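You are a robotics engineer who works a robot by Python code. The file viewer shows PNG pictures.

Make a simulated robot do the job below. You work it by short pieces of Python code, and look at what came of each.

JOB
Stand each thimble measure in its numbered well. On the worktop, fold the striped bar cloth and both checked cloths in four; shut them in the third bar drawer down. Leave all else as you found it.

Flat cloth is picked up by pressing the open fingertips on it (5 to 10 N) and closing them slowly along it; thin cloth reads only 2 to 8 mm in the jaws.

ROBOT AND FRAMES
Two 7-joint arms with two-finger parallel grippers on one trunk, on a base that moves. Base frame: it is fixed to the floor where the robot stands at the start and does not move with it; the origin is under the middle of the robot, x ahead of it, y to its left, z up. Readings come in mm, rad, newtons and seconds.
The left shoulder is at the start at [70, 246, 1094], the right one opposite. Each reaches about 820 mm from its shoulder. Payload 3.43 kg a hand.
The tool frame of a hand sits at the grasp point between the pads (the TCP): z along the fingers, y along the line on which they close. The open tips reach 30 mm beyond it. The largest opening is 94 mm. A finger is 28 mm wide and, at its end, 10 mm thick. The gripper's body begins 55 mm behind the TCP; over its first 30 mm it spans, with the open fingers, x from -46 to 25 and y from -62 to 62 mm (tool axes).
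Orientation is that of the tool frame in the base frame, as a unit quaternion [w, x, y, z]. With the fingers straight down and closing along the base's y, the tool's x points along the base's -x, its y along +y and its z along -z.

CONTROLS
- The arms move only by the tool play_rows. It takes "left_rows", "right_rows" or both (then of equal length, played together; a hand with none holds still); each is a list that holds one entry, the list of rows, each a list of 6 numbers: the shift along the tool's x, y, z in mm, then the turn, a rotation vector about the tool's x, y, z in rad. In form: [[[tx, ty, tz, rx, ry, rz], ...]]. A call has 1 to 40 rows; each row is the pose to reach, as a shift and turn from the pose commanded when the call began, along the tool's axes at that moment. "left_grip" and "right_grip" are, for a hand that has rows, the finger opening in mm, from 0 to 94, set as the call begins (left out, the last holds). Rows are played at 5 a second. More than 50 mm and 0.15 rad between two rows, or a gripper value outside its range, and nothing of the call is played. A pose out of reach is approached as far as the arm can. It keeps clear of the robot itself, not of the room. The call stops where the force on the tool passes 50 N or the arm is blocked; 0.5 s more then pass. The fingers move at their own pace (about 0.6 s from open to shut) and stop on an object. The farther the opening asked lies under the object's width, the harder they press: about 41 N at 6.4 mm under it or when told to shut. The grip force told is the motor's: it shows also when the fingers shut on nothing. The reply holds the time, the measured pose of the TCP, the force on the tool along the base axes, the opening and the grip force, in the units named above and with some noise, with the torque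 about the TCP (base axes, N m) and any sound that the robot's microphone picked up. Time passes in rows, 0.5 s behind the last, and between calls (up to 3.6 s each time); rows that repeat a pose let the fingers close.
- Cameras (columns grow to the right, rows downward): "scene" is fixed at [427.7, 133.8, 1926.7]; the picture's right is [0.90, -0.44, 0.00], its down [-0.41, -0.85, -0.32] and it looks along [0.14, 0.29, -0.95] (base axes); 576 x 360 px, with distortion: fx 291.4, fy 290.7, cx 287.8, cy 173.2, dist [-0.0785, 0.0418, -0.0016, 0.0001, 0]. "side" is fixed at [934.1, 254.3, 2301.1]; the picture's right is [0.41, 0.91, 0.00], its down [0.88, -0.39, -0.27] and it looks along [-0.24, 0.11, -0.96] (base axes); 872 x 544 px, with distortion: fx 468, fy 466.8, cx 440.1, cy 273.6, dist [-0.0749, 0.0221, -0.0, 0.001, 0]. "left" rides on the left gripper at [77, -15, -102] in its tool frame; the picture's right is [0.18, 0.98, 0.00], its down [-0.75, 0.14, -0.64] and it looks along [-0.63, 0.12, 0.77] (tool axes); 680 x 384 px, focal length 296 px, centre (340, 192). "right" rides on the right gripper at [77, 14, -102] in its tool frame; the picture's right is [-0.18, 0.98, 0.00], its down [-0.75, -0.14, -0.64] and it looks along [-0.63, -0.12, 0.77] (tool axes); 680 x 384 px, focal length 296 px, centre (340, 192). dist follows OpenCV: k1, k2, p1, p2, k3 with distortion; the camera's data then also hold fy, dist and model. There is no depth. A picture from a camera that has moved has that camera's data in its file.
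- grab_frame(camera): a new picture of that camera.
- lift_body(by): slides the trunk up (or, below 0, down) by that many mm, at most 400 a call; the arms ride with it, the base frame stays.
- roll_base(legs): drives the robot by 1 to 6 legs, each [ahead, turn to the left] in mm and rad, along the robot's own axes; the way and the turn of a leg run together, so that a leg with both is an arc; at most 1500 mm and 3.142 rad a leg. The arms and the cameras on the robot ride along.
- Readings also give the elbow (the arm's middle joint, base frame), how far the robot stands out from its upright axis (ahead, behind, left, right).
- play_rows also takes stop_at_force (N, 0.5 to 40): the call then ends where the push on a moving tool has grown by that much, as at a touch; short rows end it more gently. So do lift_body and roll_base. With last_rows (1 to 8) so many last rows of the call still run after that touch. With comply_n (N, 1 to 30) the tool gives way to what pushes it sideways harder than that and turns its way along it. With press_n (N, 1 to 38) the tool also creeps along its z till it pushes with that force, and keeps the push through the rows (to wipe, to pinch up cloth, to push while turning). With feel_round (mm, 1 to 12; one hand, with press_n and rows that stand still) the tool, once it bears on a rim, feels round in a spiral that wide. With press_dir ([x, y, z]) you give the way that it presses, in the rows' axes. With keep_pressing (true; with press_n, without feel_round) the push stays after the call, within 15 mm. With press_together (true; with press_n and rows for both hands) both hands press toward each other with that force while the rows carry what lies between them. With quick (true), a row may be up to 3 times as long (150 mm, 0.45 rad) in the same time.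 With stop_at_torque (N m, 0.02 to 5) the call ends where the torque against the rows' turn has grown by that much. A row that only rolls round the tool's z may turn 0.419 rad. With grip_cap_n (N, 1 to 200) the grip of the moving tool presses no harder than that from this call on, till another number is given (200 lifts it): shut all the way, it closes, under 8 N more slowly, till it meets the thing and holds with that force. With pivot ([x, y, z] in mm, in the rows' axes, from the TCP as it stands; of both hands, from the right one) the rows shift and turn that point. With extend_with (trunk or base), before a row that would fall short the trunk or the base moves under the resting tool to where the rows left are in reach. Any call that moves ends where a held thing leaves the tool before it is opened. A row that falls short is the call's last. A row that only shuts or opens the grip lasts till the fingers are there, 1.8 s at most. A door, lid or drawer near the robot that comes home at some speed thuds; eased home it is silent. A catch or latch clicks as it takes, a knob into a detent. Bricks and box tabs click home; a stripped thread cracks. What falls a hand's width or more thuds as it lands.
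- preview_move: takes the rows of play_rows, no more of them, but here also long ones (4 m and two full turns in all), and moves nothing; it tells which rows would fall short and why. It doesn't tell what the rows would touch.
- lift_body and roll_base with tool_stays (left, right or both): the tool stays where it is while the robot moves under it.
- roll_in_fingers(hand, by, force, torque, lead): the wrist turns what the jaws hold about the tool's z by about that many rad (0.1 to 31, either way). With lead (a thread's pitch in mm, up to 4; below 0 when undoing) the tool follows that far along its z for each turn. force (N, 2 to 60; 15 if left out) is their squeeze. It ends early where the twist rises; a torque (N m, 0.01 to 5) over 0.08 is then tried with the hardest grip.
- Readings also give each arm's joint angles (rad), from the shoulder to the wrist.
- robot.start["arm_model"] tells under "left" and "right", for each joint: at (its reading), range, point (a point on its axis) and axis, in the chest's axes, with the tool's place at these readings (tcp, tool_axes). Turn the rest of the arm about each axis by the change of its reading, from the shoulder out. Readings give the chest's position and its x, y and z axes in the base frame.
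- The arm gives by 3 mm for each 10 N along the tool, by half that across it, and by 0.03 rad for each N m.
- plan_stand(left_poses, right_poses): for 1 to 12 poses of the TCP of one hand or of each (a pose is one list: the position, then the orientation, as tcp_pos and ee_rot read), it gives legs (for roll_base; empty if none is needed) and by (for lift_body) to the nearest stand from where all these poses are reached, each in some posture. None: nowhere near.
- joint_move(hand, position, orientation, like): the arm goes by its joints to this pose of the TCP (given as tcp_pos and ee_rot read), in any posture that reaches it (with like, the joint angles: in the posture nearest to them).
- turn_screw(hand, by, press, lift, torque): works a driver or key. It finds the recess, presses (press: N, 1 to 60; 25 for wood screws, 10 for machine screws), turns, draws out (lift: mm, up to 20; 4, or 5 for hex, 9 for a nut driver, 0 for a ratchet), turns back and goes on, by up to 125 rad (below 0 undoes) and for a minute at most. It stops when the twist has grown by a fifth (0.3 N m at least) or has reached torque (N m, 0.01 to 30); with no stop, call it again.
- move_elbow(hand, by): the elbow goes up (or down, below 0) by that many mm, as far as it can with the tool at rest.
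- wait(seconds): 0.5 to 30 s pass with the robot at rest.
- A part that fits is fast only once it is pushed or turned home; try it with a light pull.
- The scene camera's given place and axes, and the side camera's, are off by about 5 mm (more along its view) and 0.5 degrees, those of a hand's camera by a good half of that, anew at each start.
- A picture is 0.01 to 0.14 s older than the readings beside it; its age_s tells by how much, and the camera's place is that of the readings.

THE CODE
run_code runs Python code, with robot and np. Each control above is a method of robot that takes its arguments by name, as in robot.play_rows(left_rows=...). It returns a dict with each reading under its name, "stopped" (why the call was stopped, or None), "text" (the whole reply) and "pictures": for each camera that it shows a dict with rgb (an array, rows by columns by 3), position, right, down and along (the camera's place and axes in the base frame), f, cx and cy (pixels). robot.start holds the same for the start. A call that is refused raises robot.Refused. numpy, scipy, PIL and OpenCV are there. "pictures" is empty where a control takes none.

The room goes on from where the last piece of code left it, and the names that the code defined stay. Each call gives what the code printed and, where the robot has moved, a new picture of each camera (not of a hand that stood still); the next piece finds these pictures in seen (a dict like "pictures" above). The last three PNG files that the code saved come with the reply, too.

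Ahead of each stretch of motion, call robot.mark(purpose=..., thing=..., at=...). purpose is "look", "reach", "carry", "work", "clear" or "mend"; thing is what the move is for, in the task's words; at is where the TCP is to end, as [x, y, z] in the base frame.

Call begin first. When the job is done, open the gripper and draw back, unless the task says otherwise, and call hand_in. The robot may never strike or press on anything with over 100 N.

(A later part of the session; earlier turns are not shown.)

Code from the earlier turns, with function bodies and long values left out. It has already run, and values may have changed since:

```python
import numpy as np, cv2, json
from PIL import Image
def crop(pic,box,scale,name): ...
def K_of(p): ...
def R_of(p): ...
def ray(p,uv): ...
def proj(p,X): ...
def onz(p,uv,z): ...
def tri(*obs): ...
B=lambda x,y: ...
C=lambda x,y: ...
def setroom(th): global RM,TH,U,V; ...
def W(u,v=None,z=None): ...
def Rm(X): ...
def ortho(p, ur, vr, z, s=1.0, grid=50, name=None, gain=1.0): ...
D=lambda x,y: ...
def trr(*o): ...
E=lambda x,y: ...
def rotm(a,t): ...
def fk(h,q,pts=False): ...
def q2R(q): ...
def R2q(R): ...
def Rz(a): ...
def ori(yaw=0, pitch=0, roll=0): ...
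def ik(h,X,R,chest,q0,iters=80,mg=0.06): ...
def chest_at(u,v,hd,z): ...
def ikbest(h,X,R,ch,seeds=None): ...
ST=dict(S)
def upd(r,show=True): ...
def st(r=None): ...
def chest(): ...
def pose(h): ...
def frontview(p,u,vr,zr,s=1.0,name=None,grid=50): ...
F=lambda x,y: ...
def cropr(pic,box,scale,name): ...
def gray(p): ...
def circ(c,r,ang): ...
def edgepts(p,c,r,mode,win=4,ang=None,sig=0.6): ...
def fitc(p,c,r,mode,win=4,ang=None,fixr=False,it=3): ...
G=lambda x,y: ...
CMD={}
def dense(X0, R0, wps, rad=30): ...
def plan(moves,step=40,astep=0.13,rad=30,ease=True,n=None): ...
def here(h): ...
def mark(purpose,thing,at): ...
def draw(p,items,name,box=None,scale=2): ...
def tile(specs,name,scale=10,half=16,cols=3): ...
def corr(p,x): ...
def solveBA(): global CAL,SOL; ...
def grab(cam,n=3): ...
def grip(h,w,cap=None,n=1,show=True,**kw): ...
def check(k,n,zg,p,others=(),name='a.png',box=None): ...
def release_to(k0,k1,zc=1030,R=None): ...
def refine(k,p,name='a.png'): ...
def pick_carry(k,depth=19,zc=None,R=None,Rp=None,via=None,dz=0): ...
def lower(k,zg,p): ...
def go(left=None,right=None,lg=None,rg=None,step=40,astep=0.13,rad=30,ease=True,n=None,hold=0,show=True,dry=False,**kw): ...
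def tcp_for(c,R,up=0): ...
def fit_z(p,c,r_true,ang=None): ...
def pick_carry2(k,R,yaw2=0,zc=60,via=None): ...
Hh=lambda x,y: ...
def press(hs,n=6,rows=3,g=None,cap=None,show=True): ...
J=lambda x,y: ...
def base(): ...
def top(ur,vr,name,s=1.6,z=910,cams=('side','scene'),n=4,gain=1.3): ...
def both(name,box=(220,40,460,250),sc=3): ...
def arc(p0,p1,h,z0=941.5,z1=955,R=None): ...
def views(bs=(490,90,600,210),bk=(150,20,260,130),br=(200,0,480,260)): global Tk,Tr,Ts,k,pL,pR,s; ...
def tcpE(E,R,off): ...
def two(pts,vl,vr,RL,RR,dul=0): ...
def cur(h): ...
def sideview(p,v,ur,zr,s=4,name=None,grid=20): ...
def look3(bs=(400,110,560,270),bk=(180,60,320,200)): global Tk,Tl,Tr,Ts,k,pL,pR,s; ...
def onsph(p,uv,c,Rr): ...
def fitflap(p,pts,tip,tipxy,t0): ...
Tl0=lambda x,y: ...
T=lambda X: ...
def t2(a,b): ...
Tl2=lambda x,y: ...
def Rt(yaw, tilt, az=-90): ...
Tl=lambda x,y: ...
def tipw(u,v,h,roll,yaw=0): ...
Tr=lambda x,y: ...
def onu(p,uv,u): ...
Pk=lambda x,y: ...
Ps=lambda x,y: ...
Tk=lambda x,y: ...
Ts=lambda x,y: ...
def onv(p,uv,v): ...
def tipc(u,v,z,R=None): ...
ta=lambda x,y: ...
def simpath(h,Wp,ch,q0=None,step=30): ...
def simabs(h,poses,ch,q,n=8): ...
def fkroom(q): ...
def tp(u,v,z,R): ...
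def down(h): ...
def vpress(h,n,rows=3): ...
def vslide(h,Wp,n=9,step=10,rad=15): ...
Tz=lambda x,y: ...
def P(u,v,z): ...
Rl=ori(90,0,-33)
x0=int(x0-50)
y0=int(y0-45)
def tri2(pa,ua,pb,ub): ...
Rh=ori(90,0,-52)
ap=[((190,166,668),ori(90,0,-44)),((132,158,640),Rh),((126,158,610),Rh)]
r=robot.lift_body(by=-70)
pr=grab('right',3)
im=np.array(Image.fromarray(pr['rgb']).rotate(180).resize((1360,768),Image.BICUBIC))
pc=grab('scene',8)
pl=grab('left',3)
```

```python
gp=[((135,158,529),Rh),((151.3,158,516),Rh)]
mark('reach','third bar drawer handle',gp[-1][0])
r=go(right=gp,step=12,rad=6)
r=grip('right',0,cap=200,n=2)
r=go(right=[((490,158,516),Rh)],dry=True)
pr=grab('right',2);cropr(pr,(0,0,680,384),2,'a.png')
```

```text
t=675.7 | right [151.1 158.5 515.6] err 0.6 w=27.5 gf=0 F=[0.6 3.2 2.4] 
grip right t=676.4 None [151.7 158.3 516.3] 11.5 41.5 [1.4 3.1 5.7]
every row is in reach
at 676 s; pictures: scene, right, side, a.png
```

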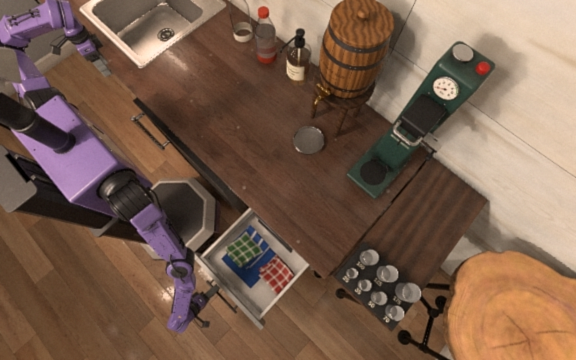

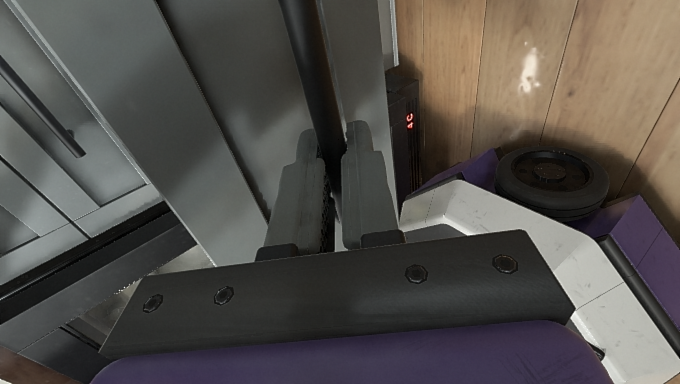

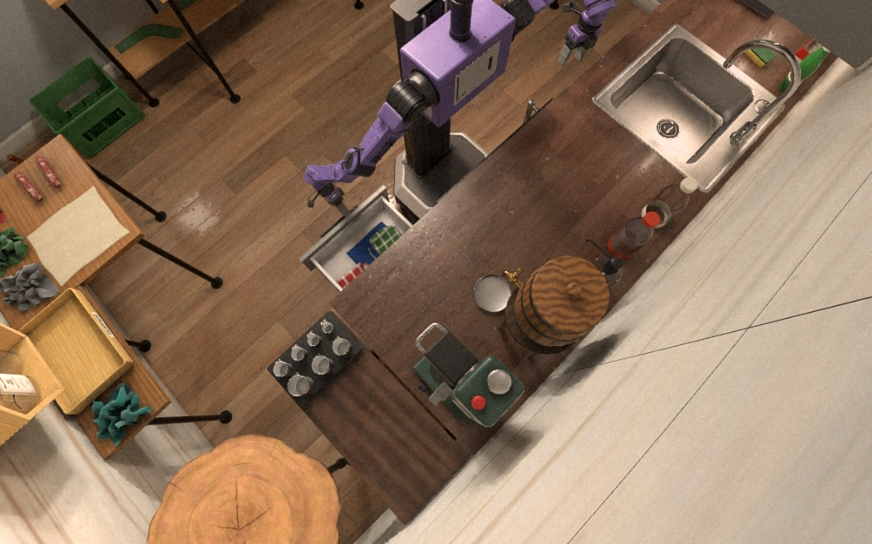

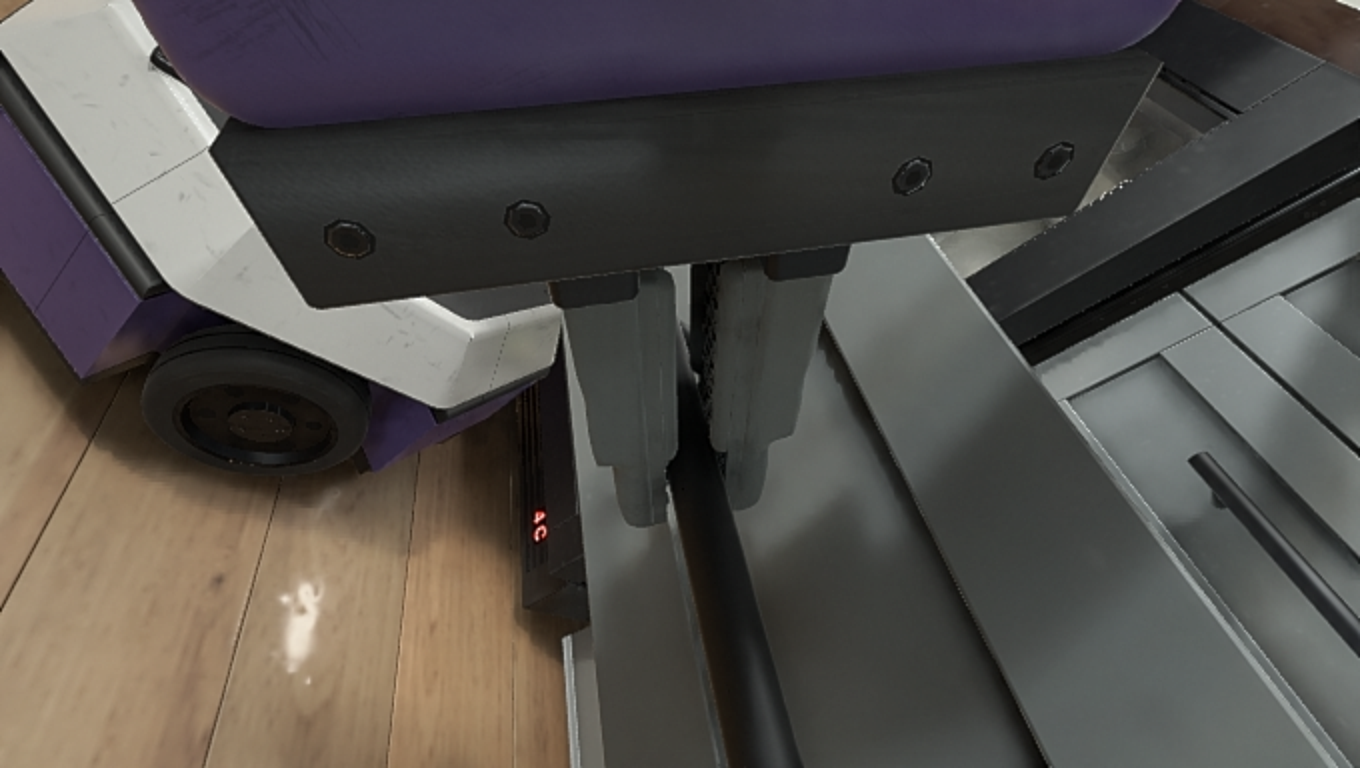

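```python
mark('work','third bar drawer',(511.5,158,516))
r=go(right=[((420,158,516.5),Rh)],step=18,comply_n=8)
e=Rm(ST['right_elbow']);print(e)
if e[0]<410 and not r['stopped']:
    X=Rm(ST['right_tcp_pos'])
    r=go(right=[((492,X[1],X[2]),Rh)],step=14,comply_n=8)
    print(Rm(ST['right_elbow']))
pr=grab('right',2);cropr(pr,(0,0,680,384),2,'a.png')
```

```text
t=680.2 | right [417.4 158.6 516.6] err 2.7 w=11.5 gf=41 F=[-4.2  3.1  5.6] 
[377.4 213.9 947. ]
t=682.5 | right [495.3 158.7 516.6] err 3.3 w=11.5 gf=41 F=[0.6 2.2 3.2] 
[404.5 220.8 959. ]
at 682 s; pictures: scene, right, side, a.png
```

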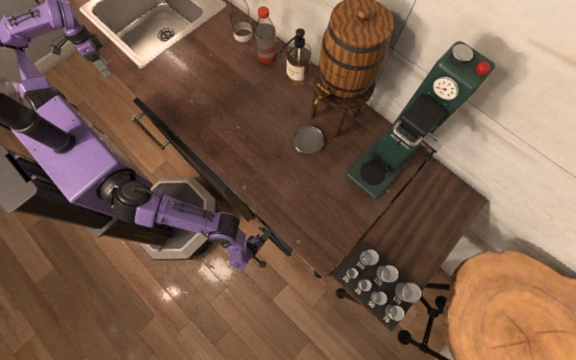

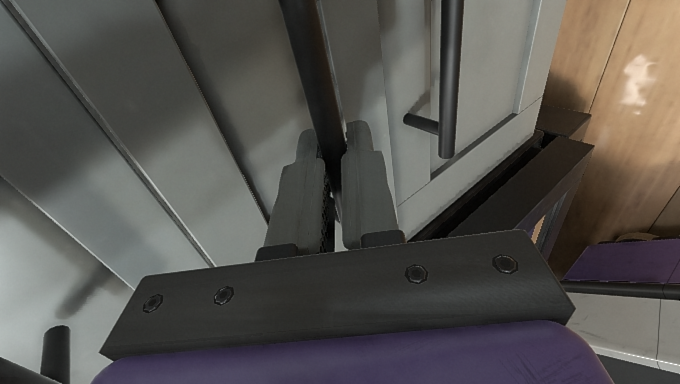

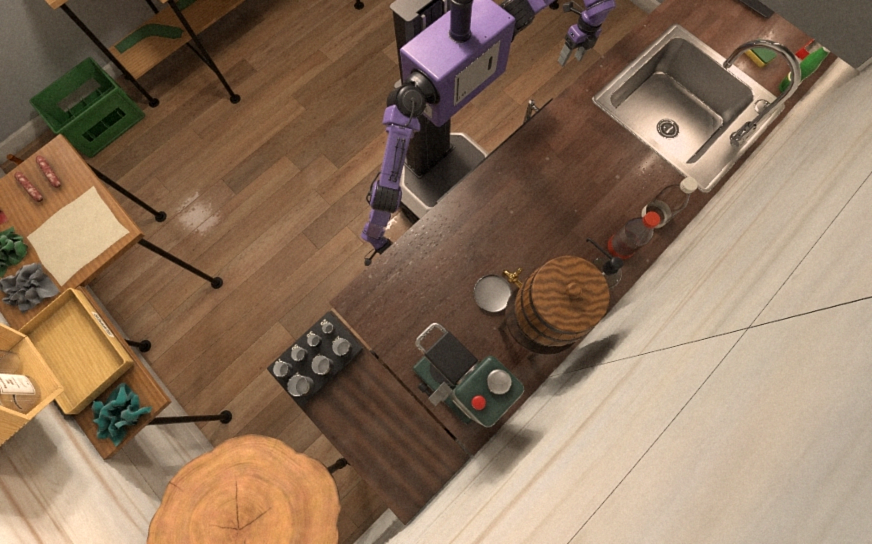

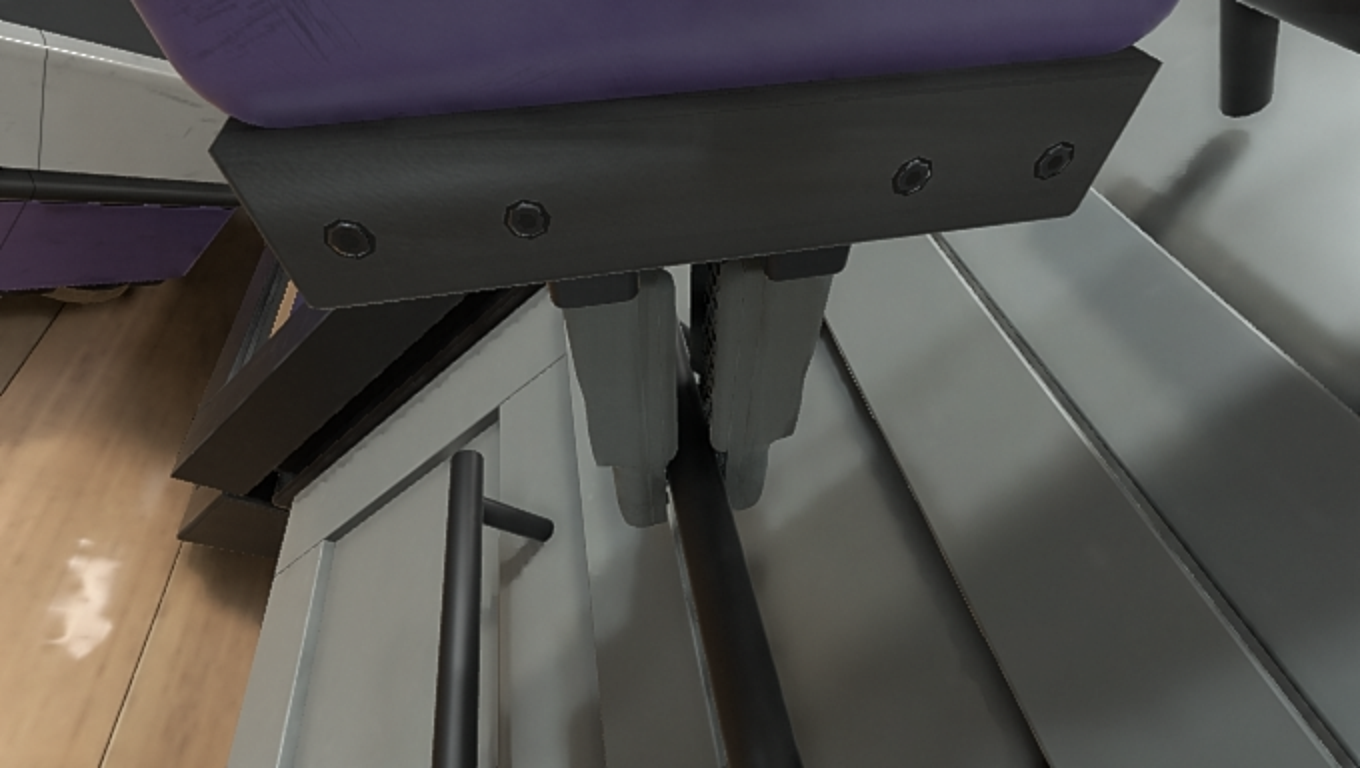

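```python
X=Rm(ST['right_tcp_pos'])
mark('work','third bar drawer',(511.5,158.7,516.6))
r=go(right=[((518,X[1],X[2]),Rh)],step=3,ease=False,stop_at_force=12)
print(r['stopped'],Rm(ST['right_elbow']))
pr=grab('right',2);cropr(pr,(0,0,680,384),2,'a.png')
```

```text
t=684.7 | right [510.5 158.6 516.6] err 7.5 w=11.5 gf=40 F=[-9.6  3.4  4.6] ['heard: click']
None [408.8 223.5 959. ]
at 685 s; pictures: scene, right, side, a.png
```

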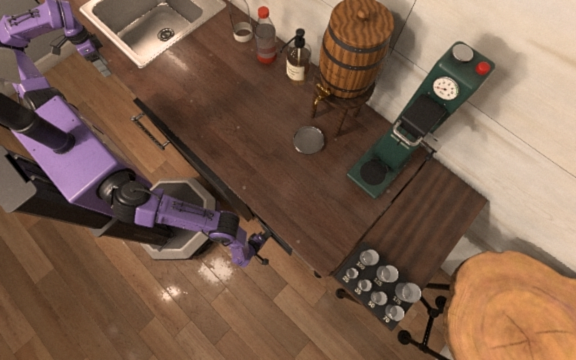

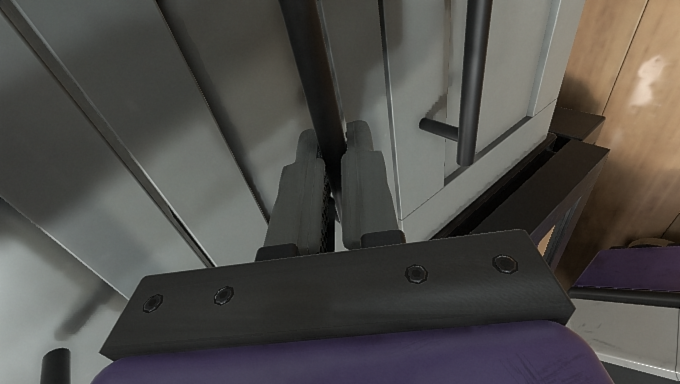

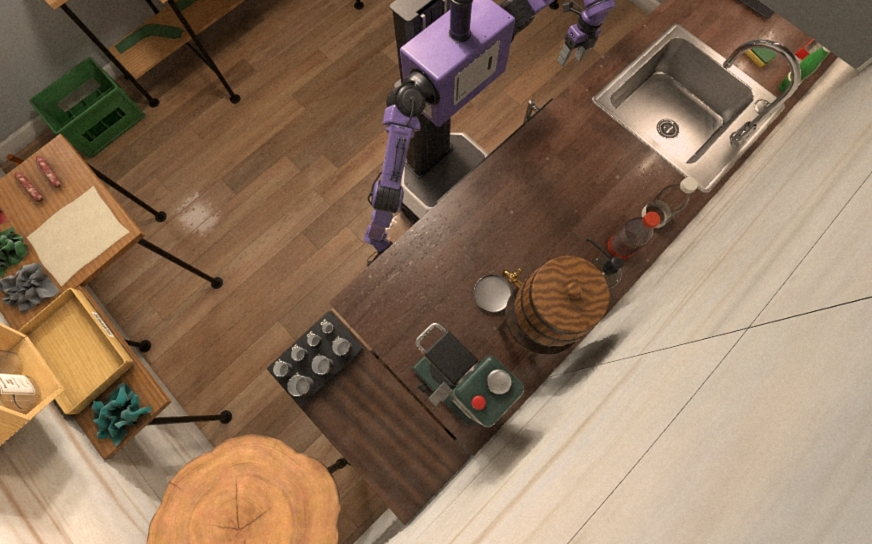

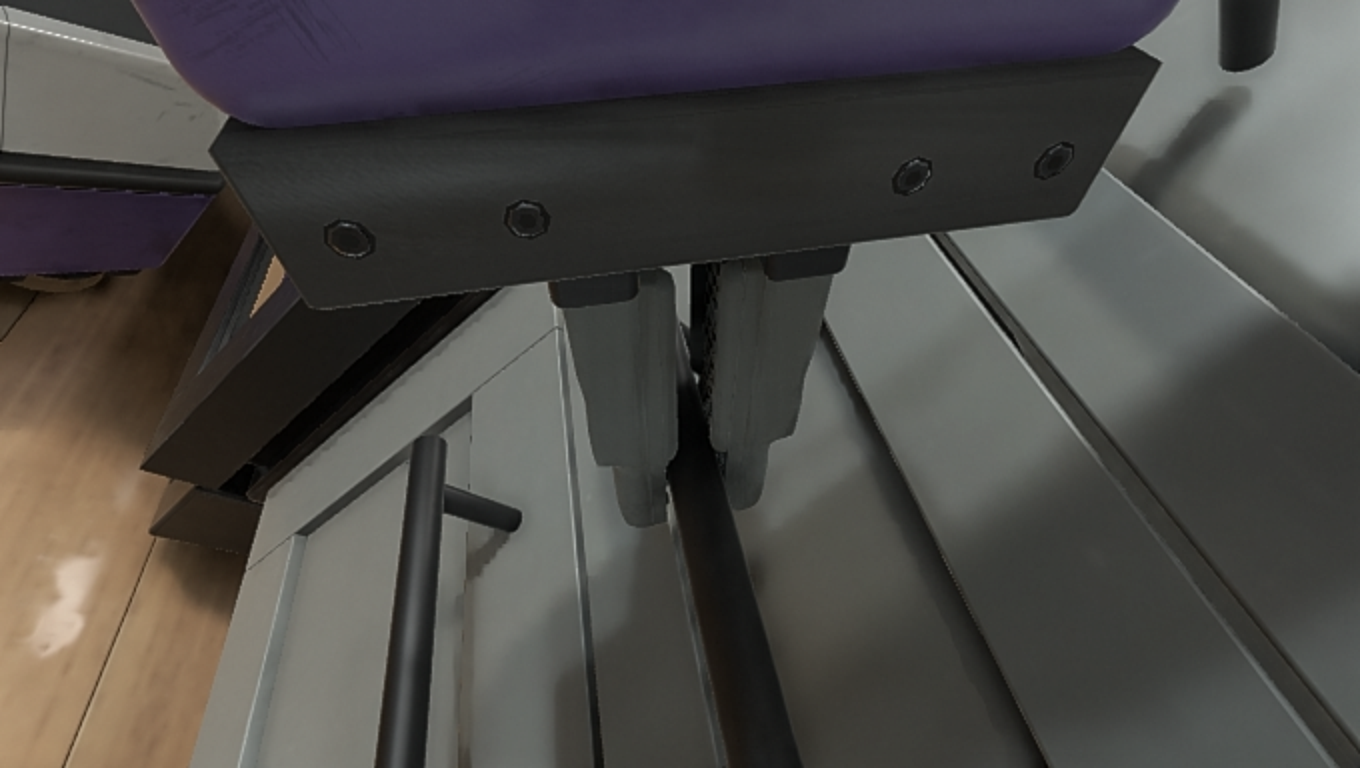

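```python
CMD['right']=(W((514,158.6,516.6)),Rh)
out=[((487,158.6,535),Rh),((420,158,590),Rh),((330,158,660),ori(90,0,-44))]
mark('clear','third bar drawer handle',out[-1][0])
r=go(right=[((511.5,158.6,516.6),Rh)],rg=28,n=1,hold=2)
assert r['right_width']>24
r=go(right=out,step=24,rad=20)
print(Rm(ST['right_elbow']))
pr=grab('right',3);cropr(pr,(0,0,680,384),2,'a.png')
im=np.array(Image.open('a.png'))
for z in (509,651,796):
    for v in (16,116,216):
        x,y=proj(pr,W((518.5,v,z)));cv2.circle(im,(int((680-x-.5)*2),int((384-y-.5)*2)),3,(255,0,0),-1)
Image.fromarray(im).save('a.png')
ps=grab('side',8);pc=grab('scene',8)
x,y=proj(ps,W((620,-270,900)));crop(ps,(int(x-65),int(y-60),int(x+65),int(y+60)),8,'b.png')
x,y=proj(pc,W((620,-270,900)));crop(pc,(int(x-55),int(y-50),int(x+55),int(y+50)),9,'c.png')
```

```text
t=685.7 | right [514.  158.2 515.7] err 2.7 w=27.5 gf=0 F=[0.3 2.9 2.3] 
t=688.4 | right [332.2 156.7 658.1] err 3.2 w=27.5 gf=0 F=[0.2 2.  1.5] 
[ 378.6  171.8 1078. ]
at 688 s; pictures: scene, right, side, a.png, b.png, c.png
```

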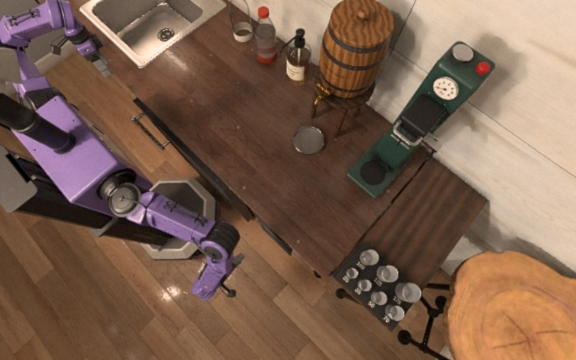

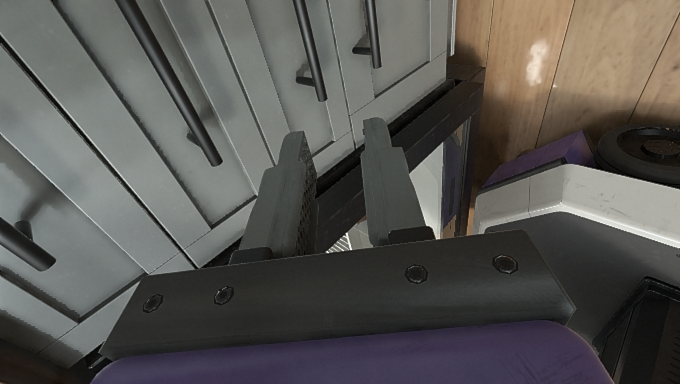

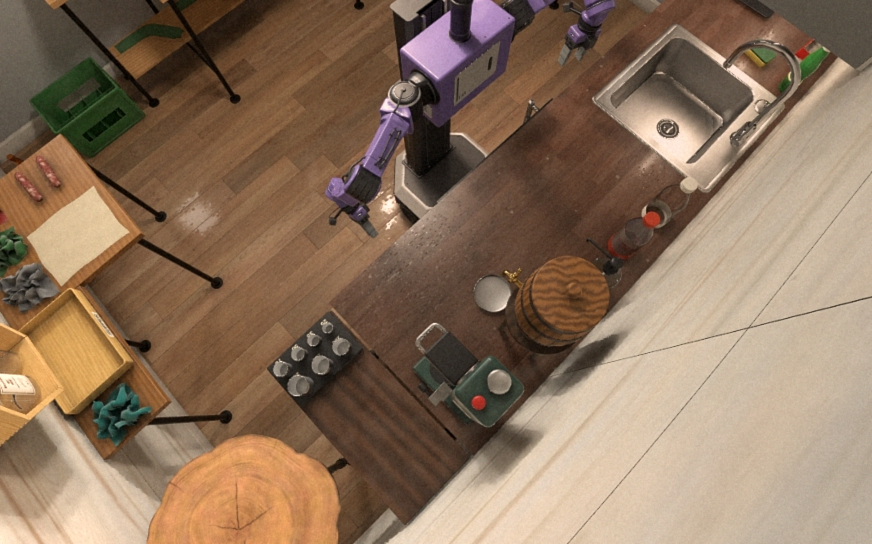

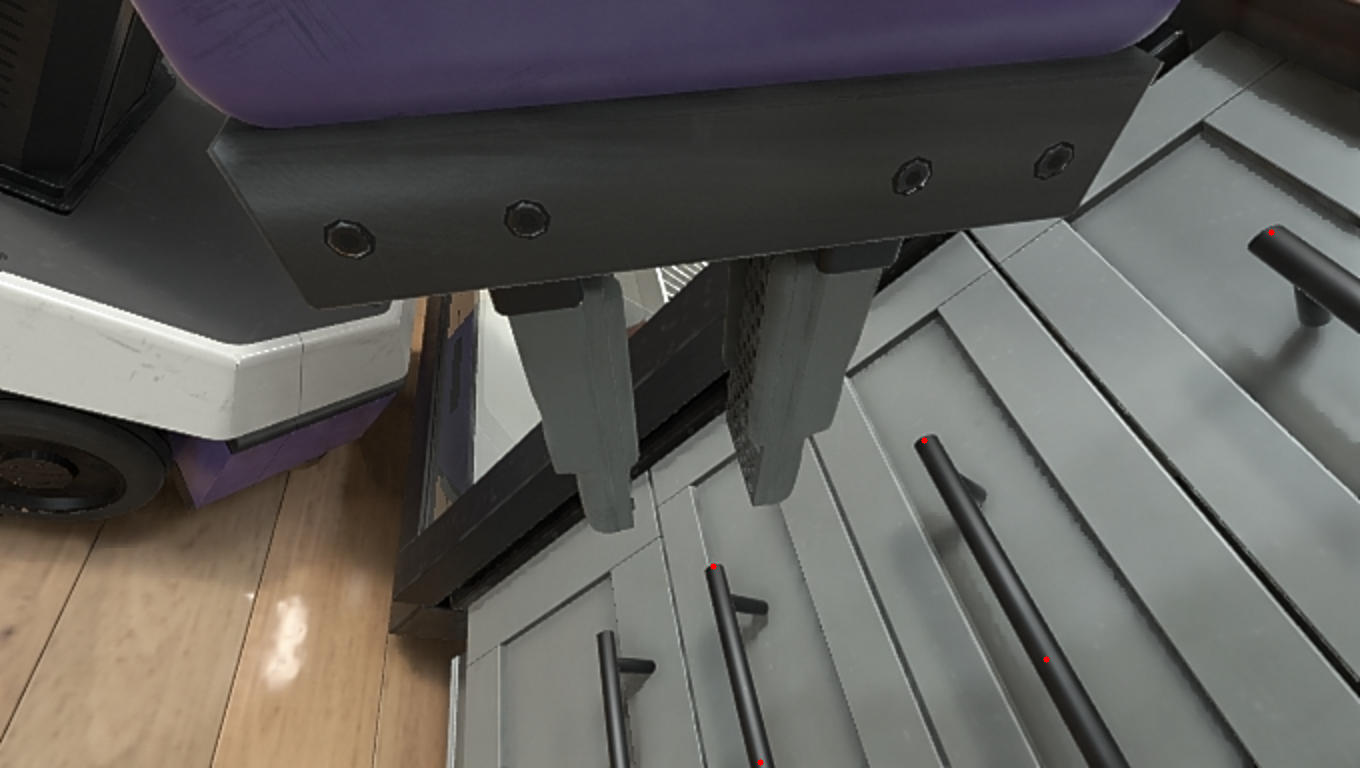

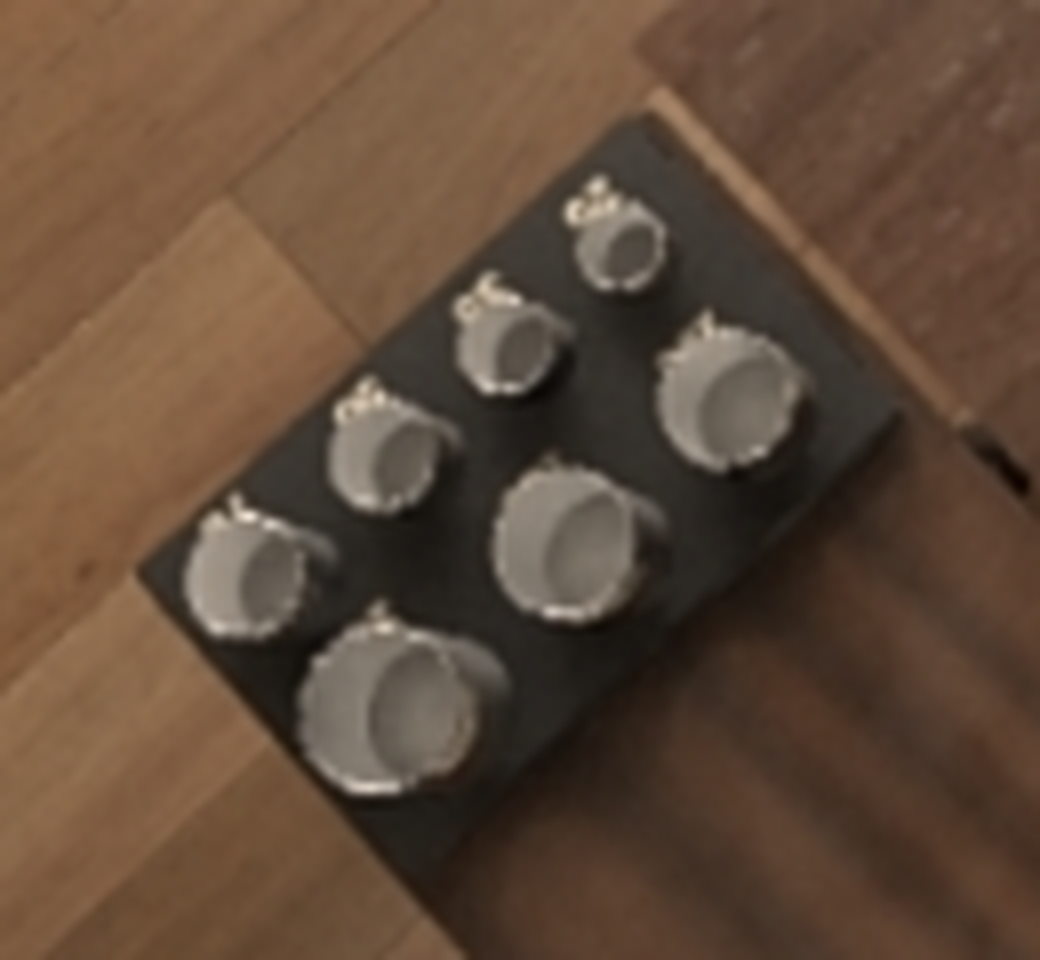

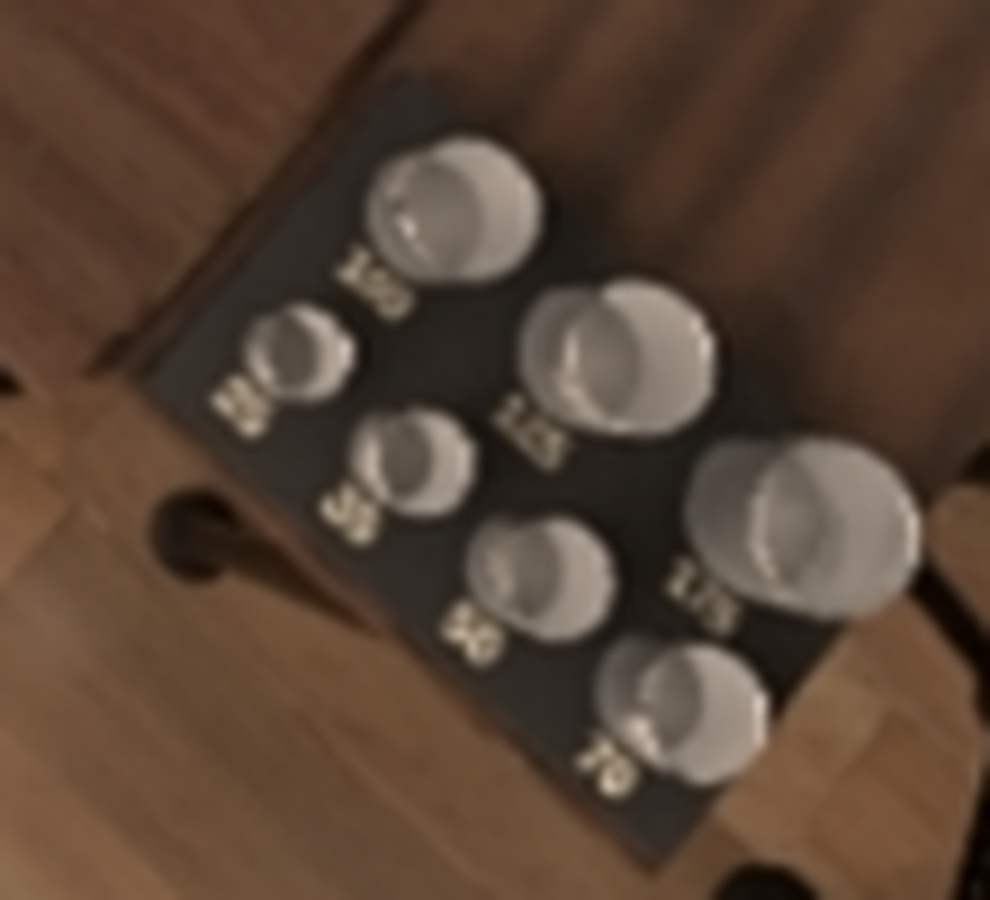

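```python
s0=robot.start['pictures']
a=np.vstack([s0['side']['rgb'],ps['rgb']]);Image.fromarray(a).resize((1134,1414),Image.LANCZOS).save('a.png')
b=np.vstack([s0['scene']['rgb'],pc['rgb']]);Image.fromarray(b).resize((1152,1440),Image.LANCZOS).save('b.png')
g0=cv2.GaussianBlur(s0['side']['rgb'].astype(np.float32),(0,0),1);g1=cv2.GaussianBlur(ps['rgb'].astype(np.float32),(0,0),1)
g1*=np.median(g0/(g1+1e-3))
Image.fromarray(np.clip(np.abs(g0-g1)*4,0,255).astype(np.uint8)).resize((1308,816)).save('c.png')
```

```text
at 688 s; pictures: a.png, b.png, c.png
```

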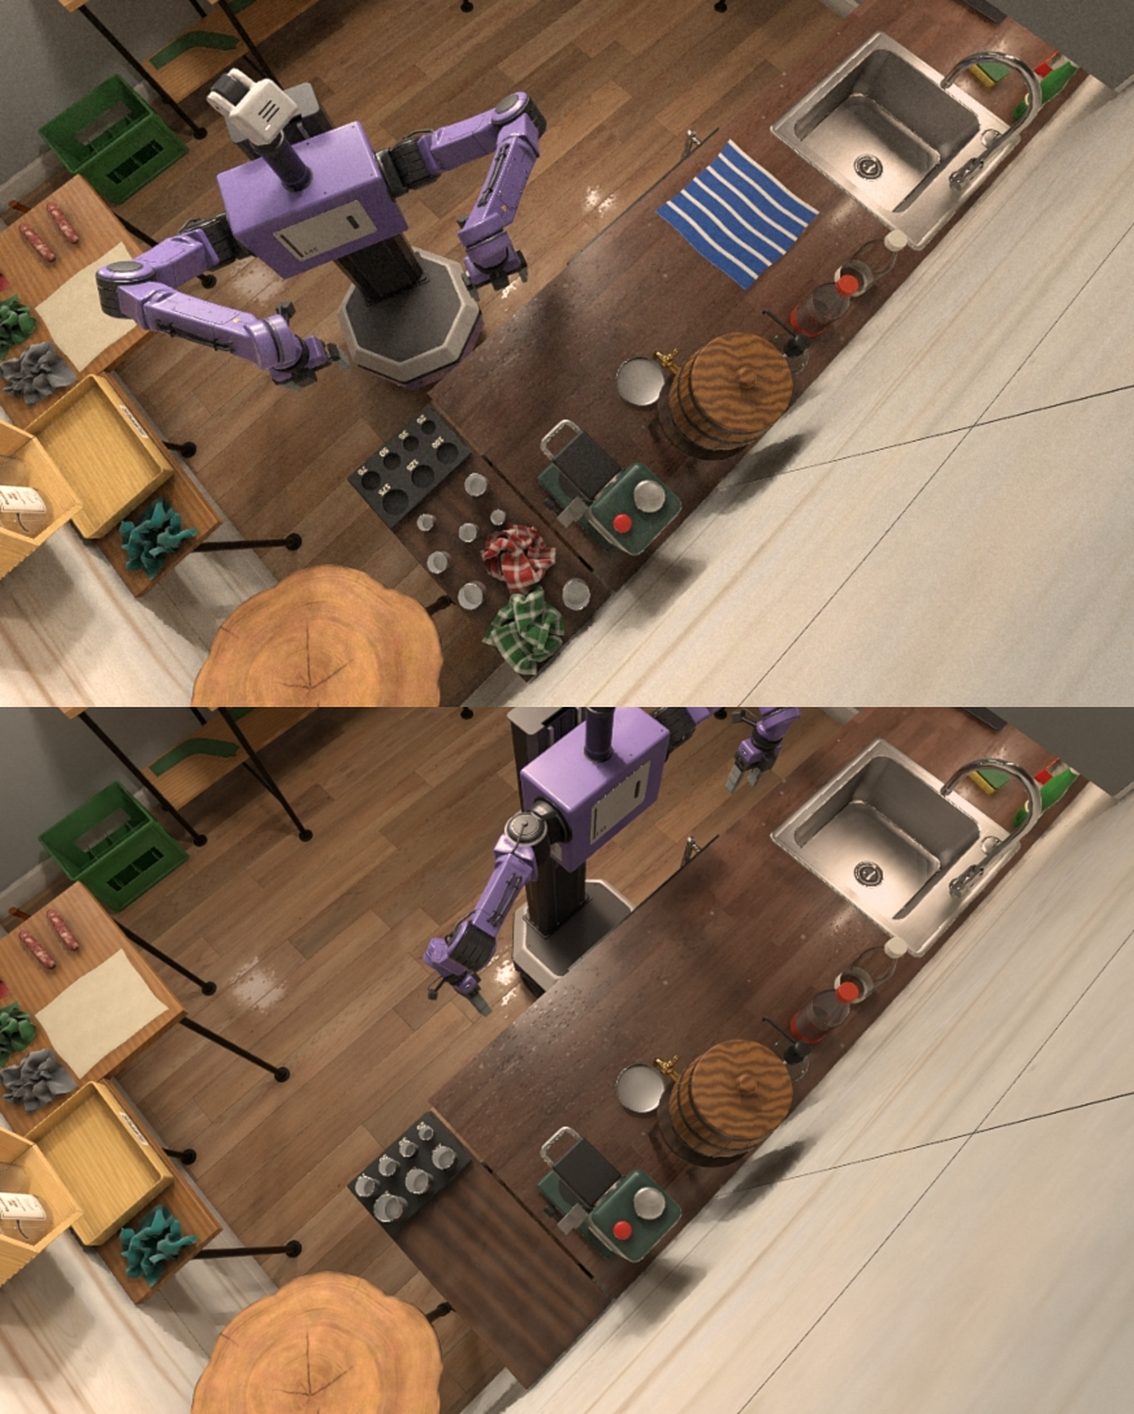

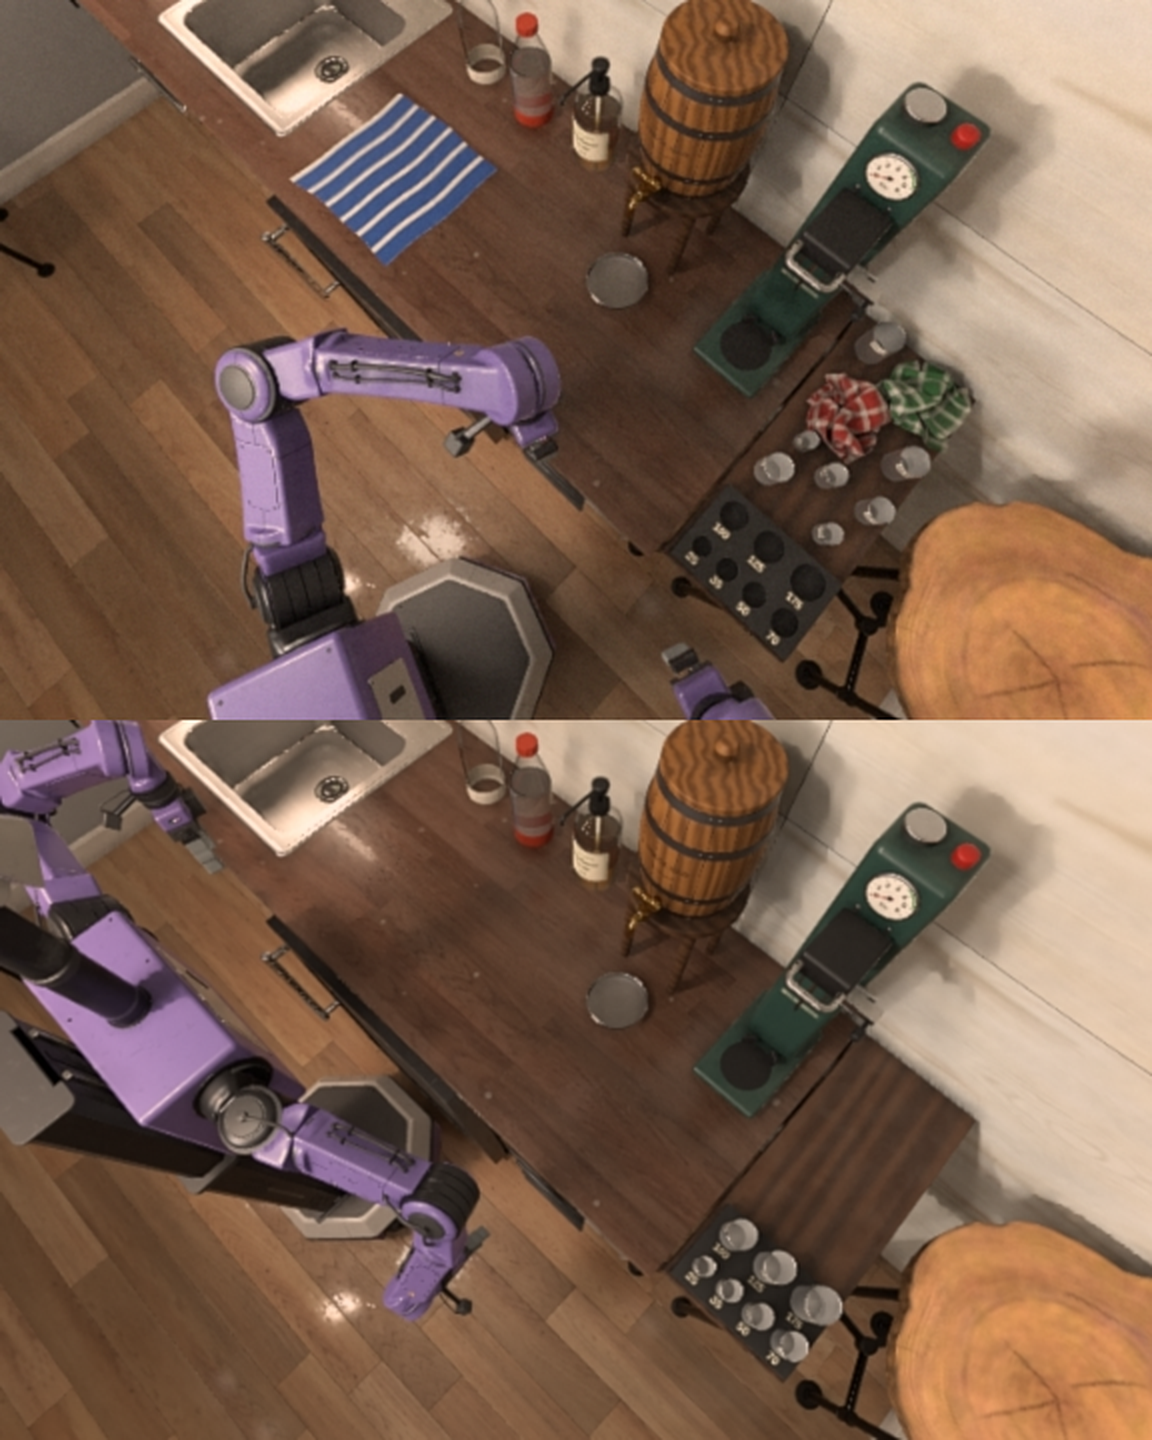

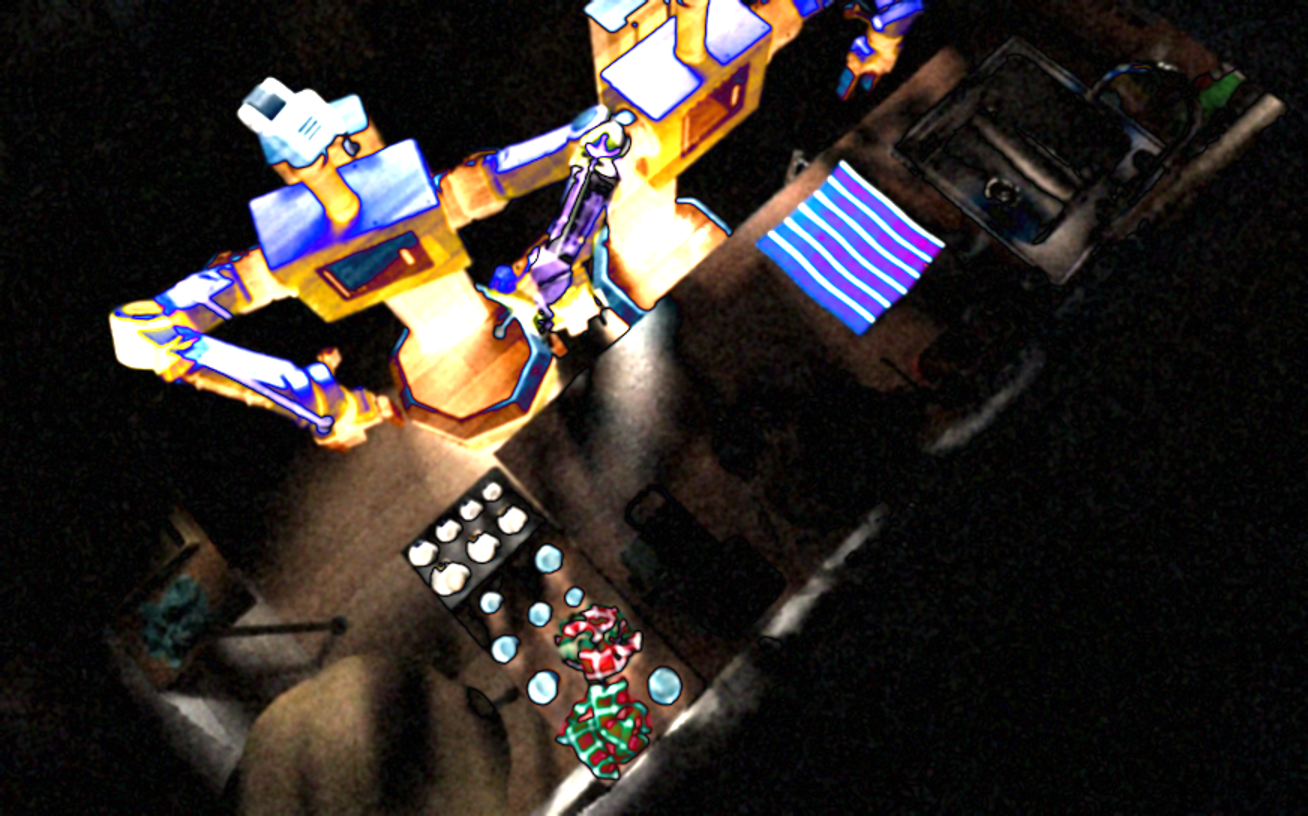

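Request:
hand_in()

```text
Handed in.
```

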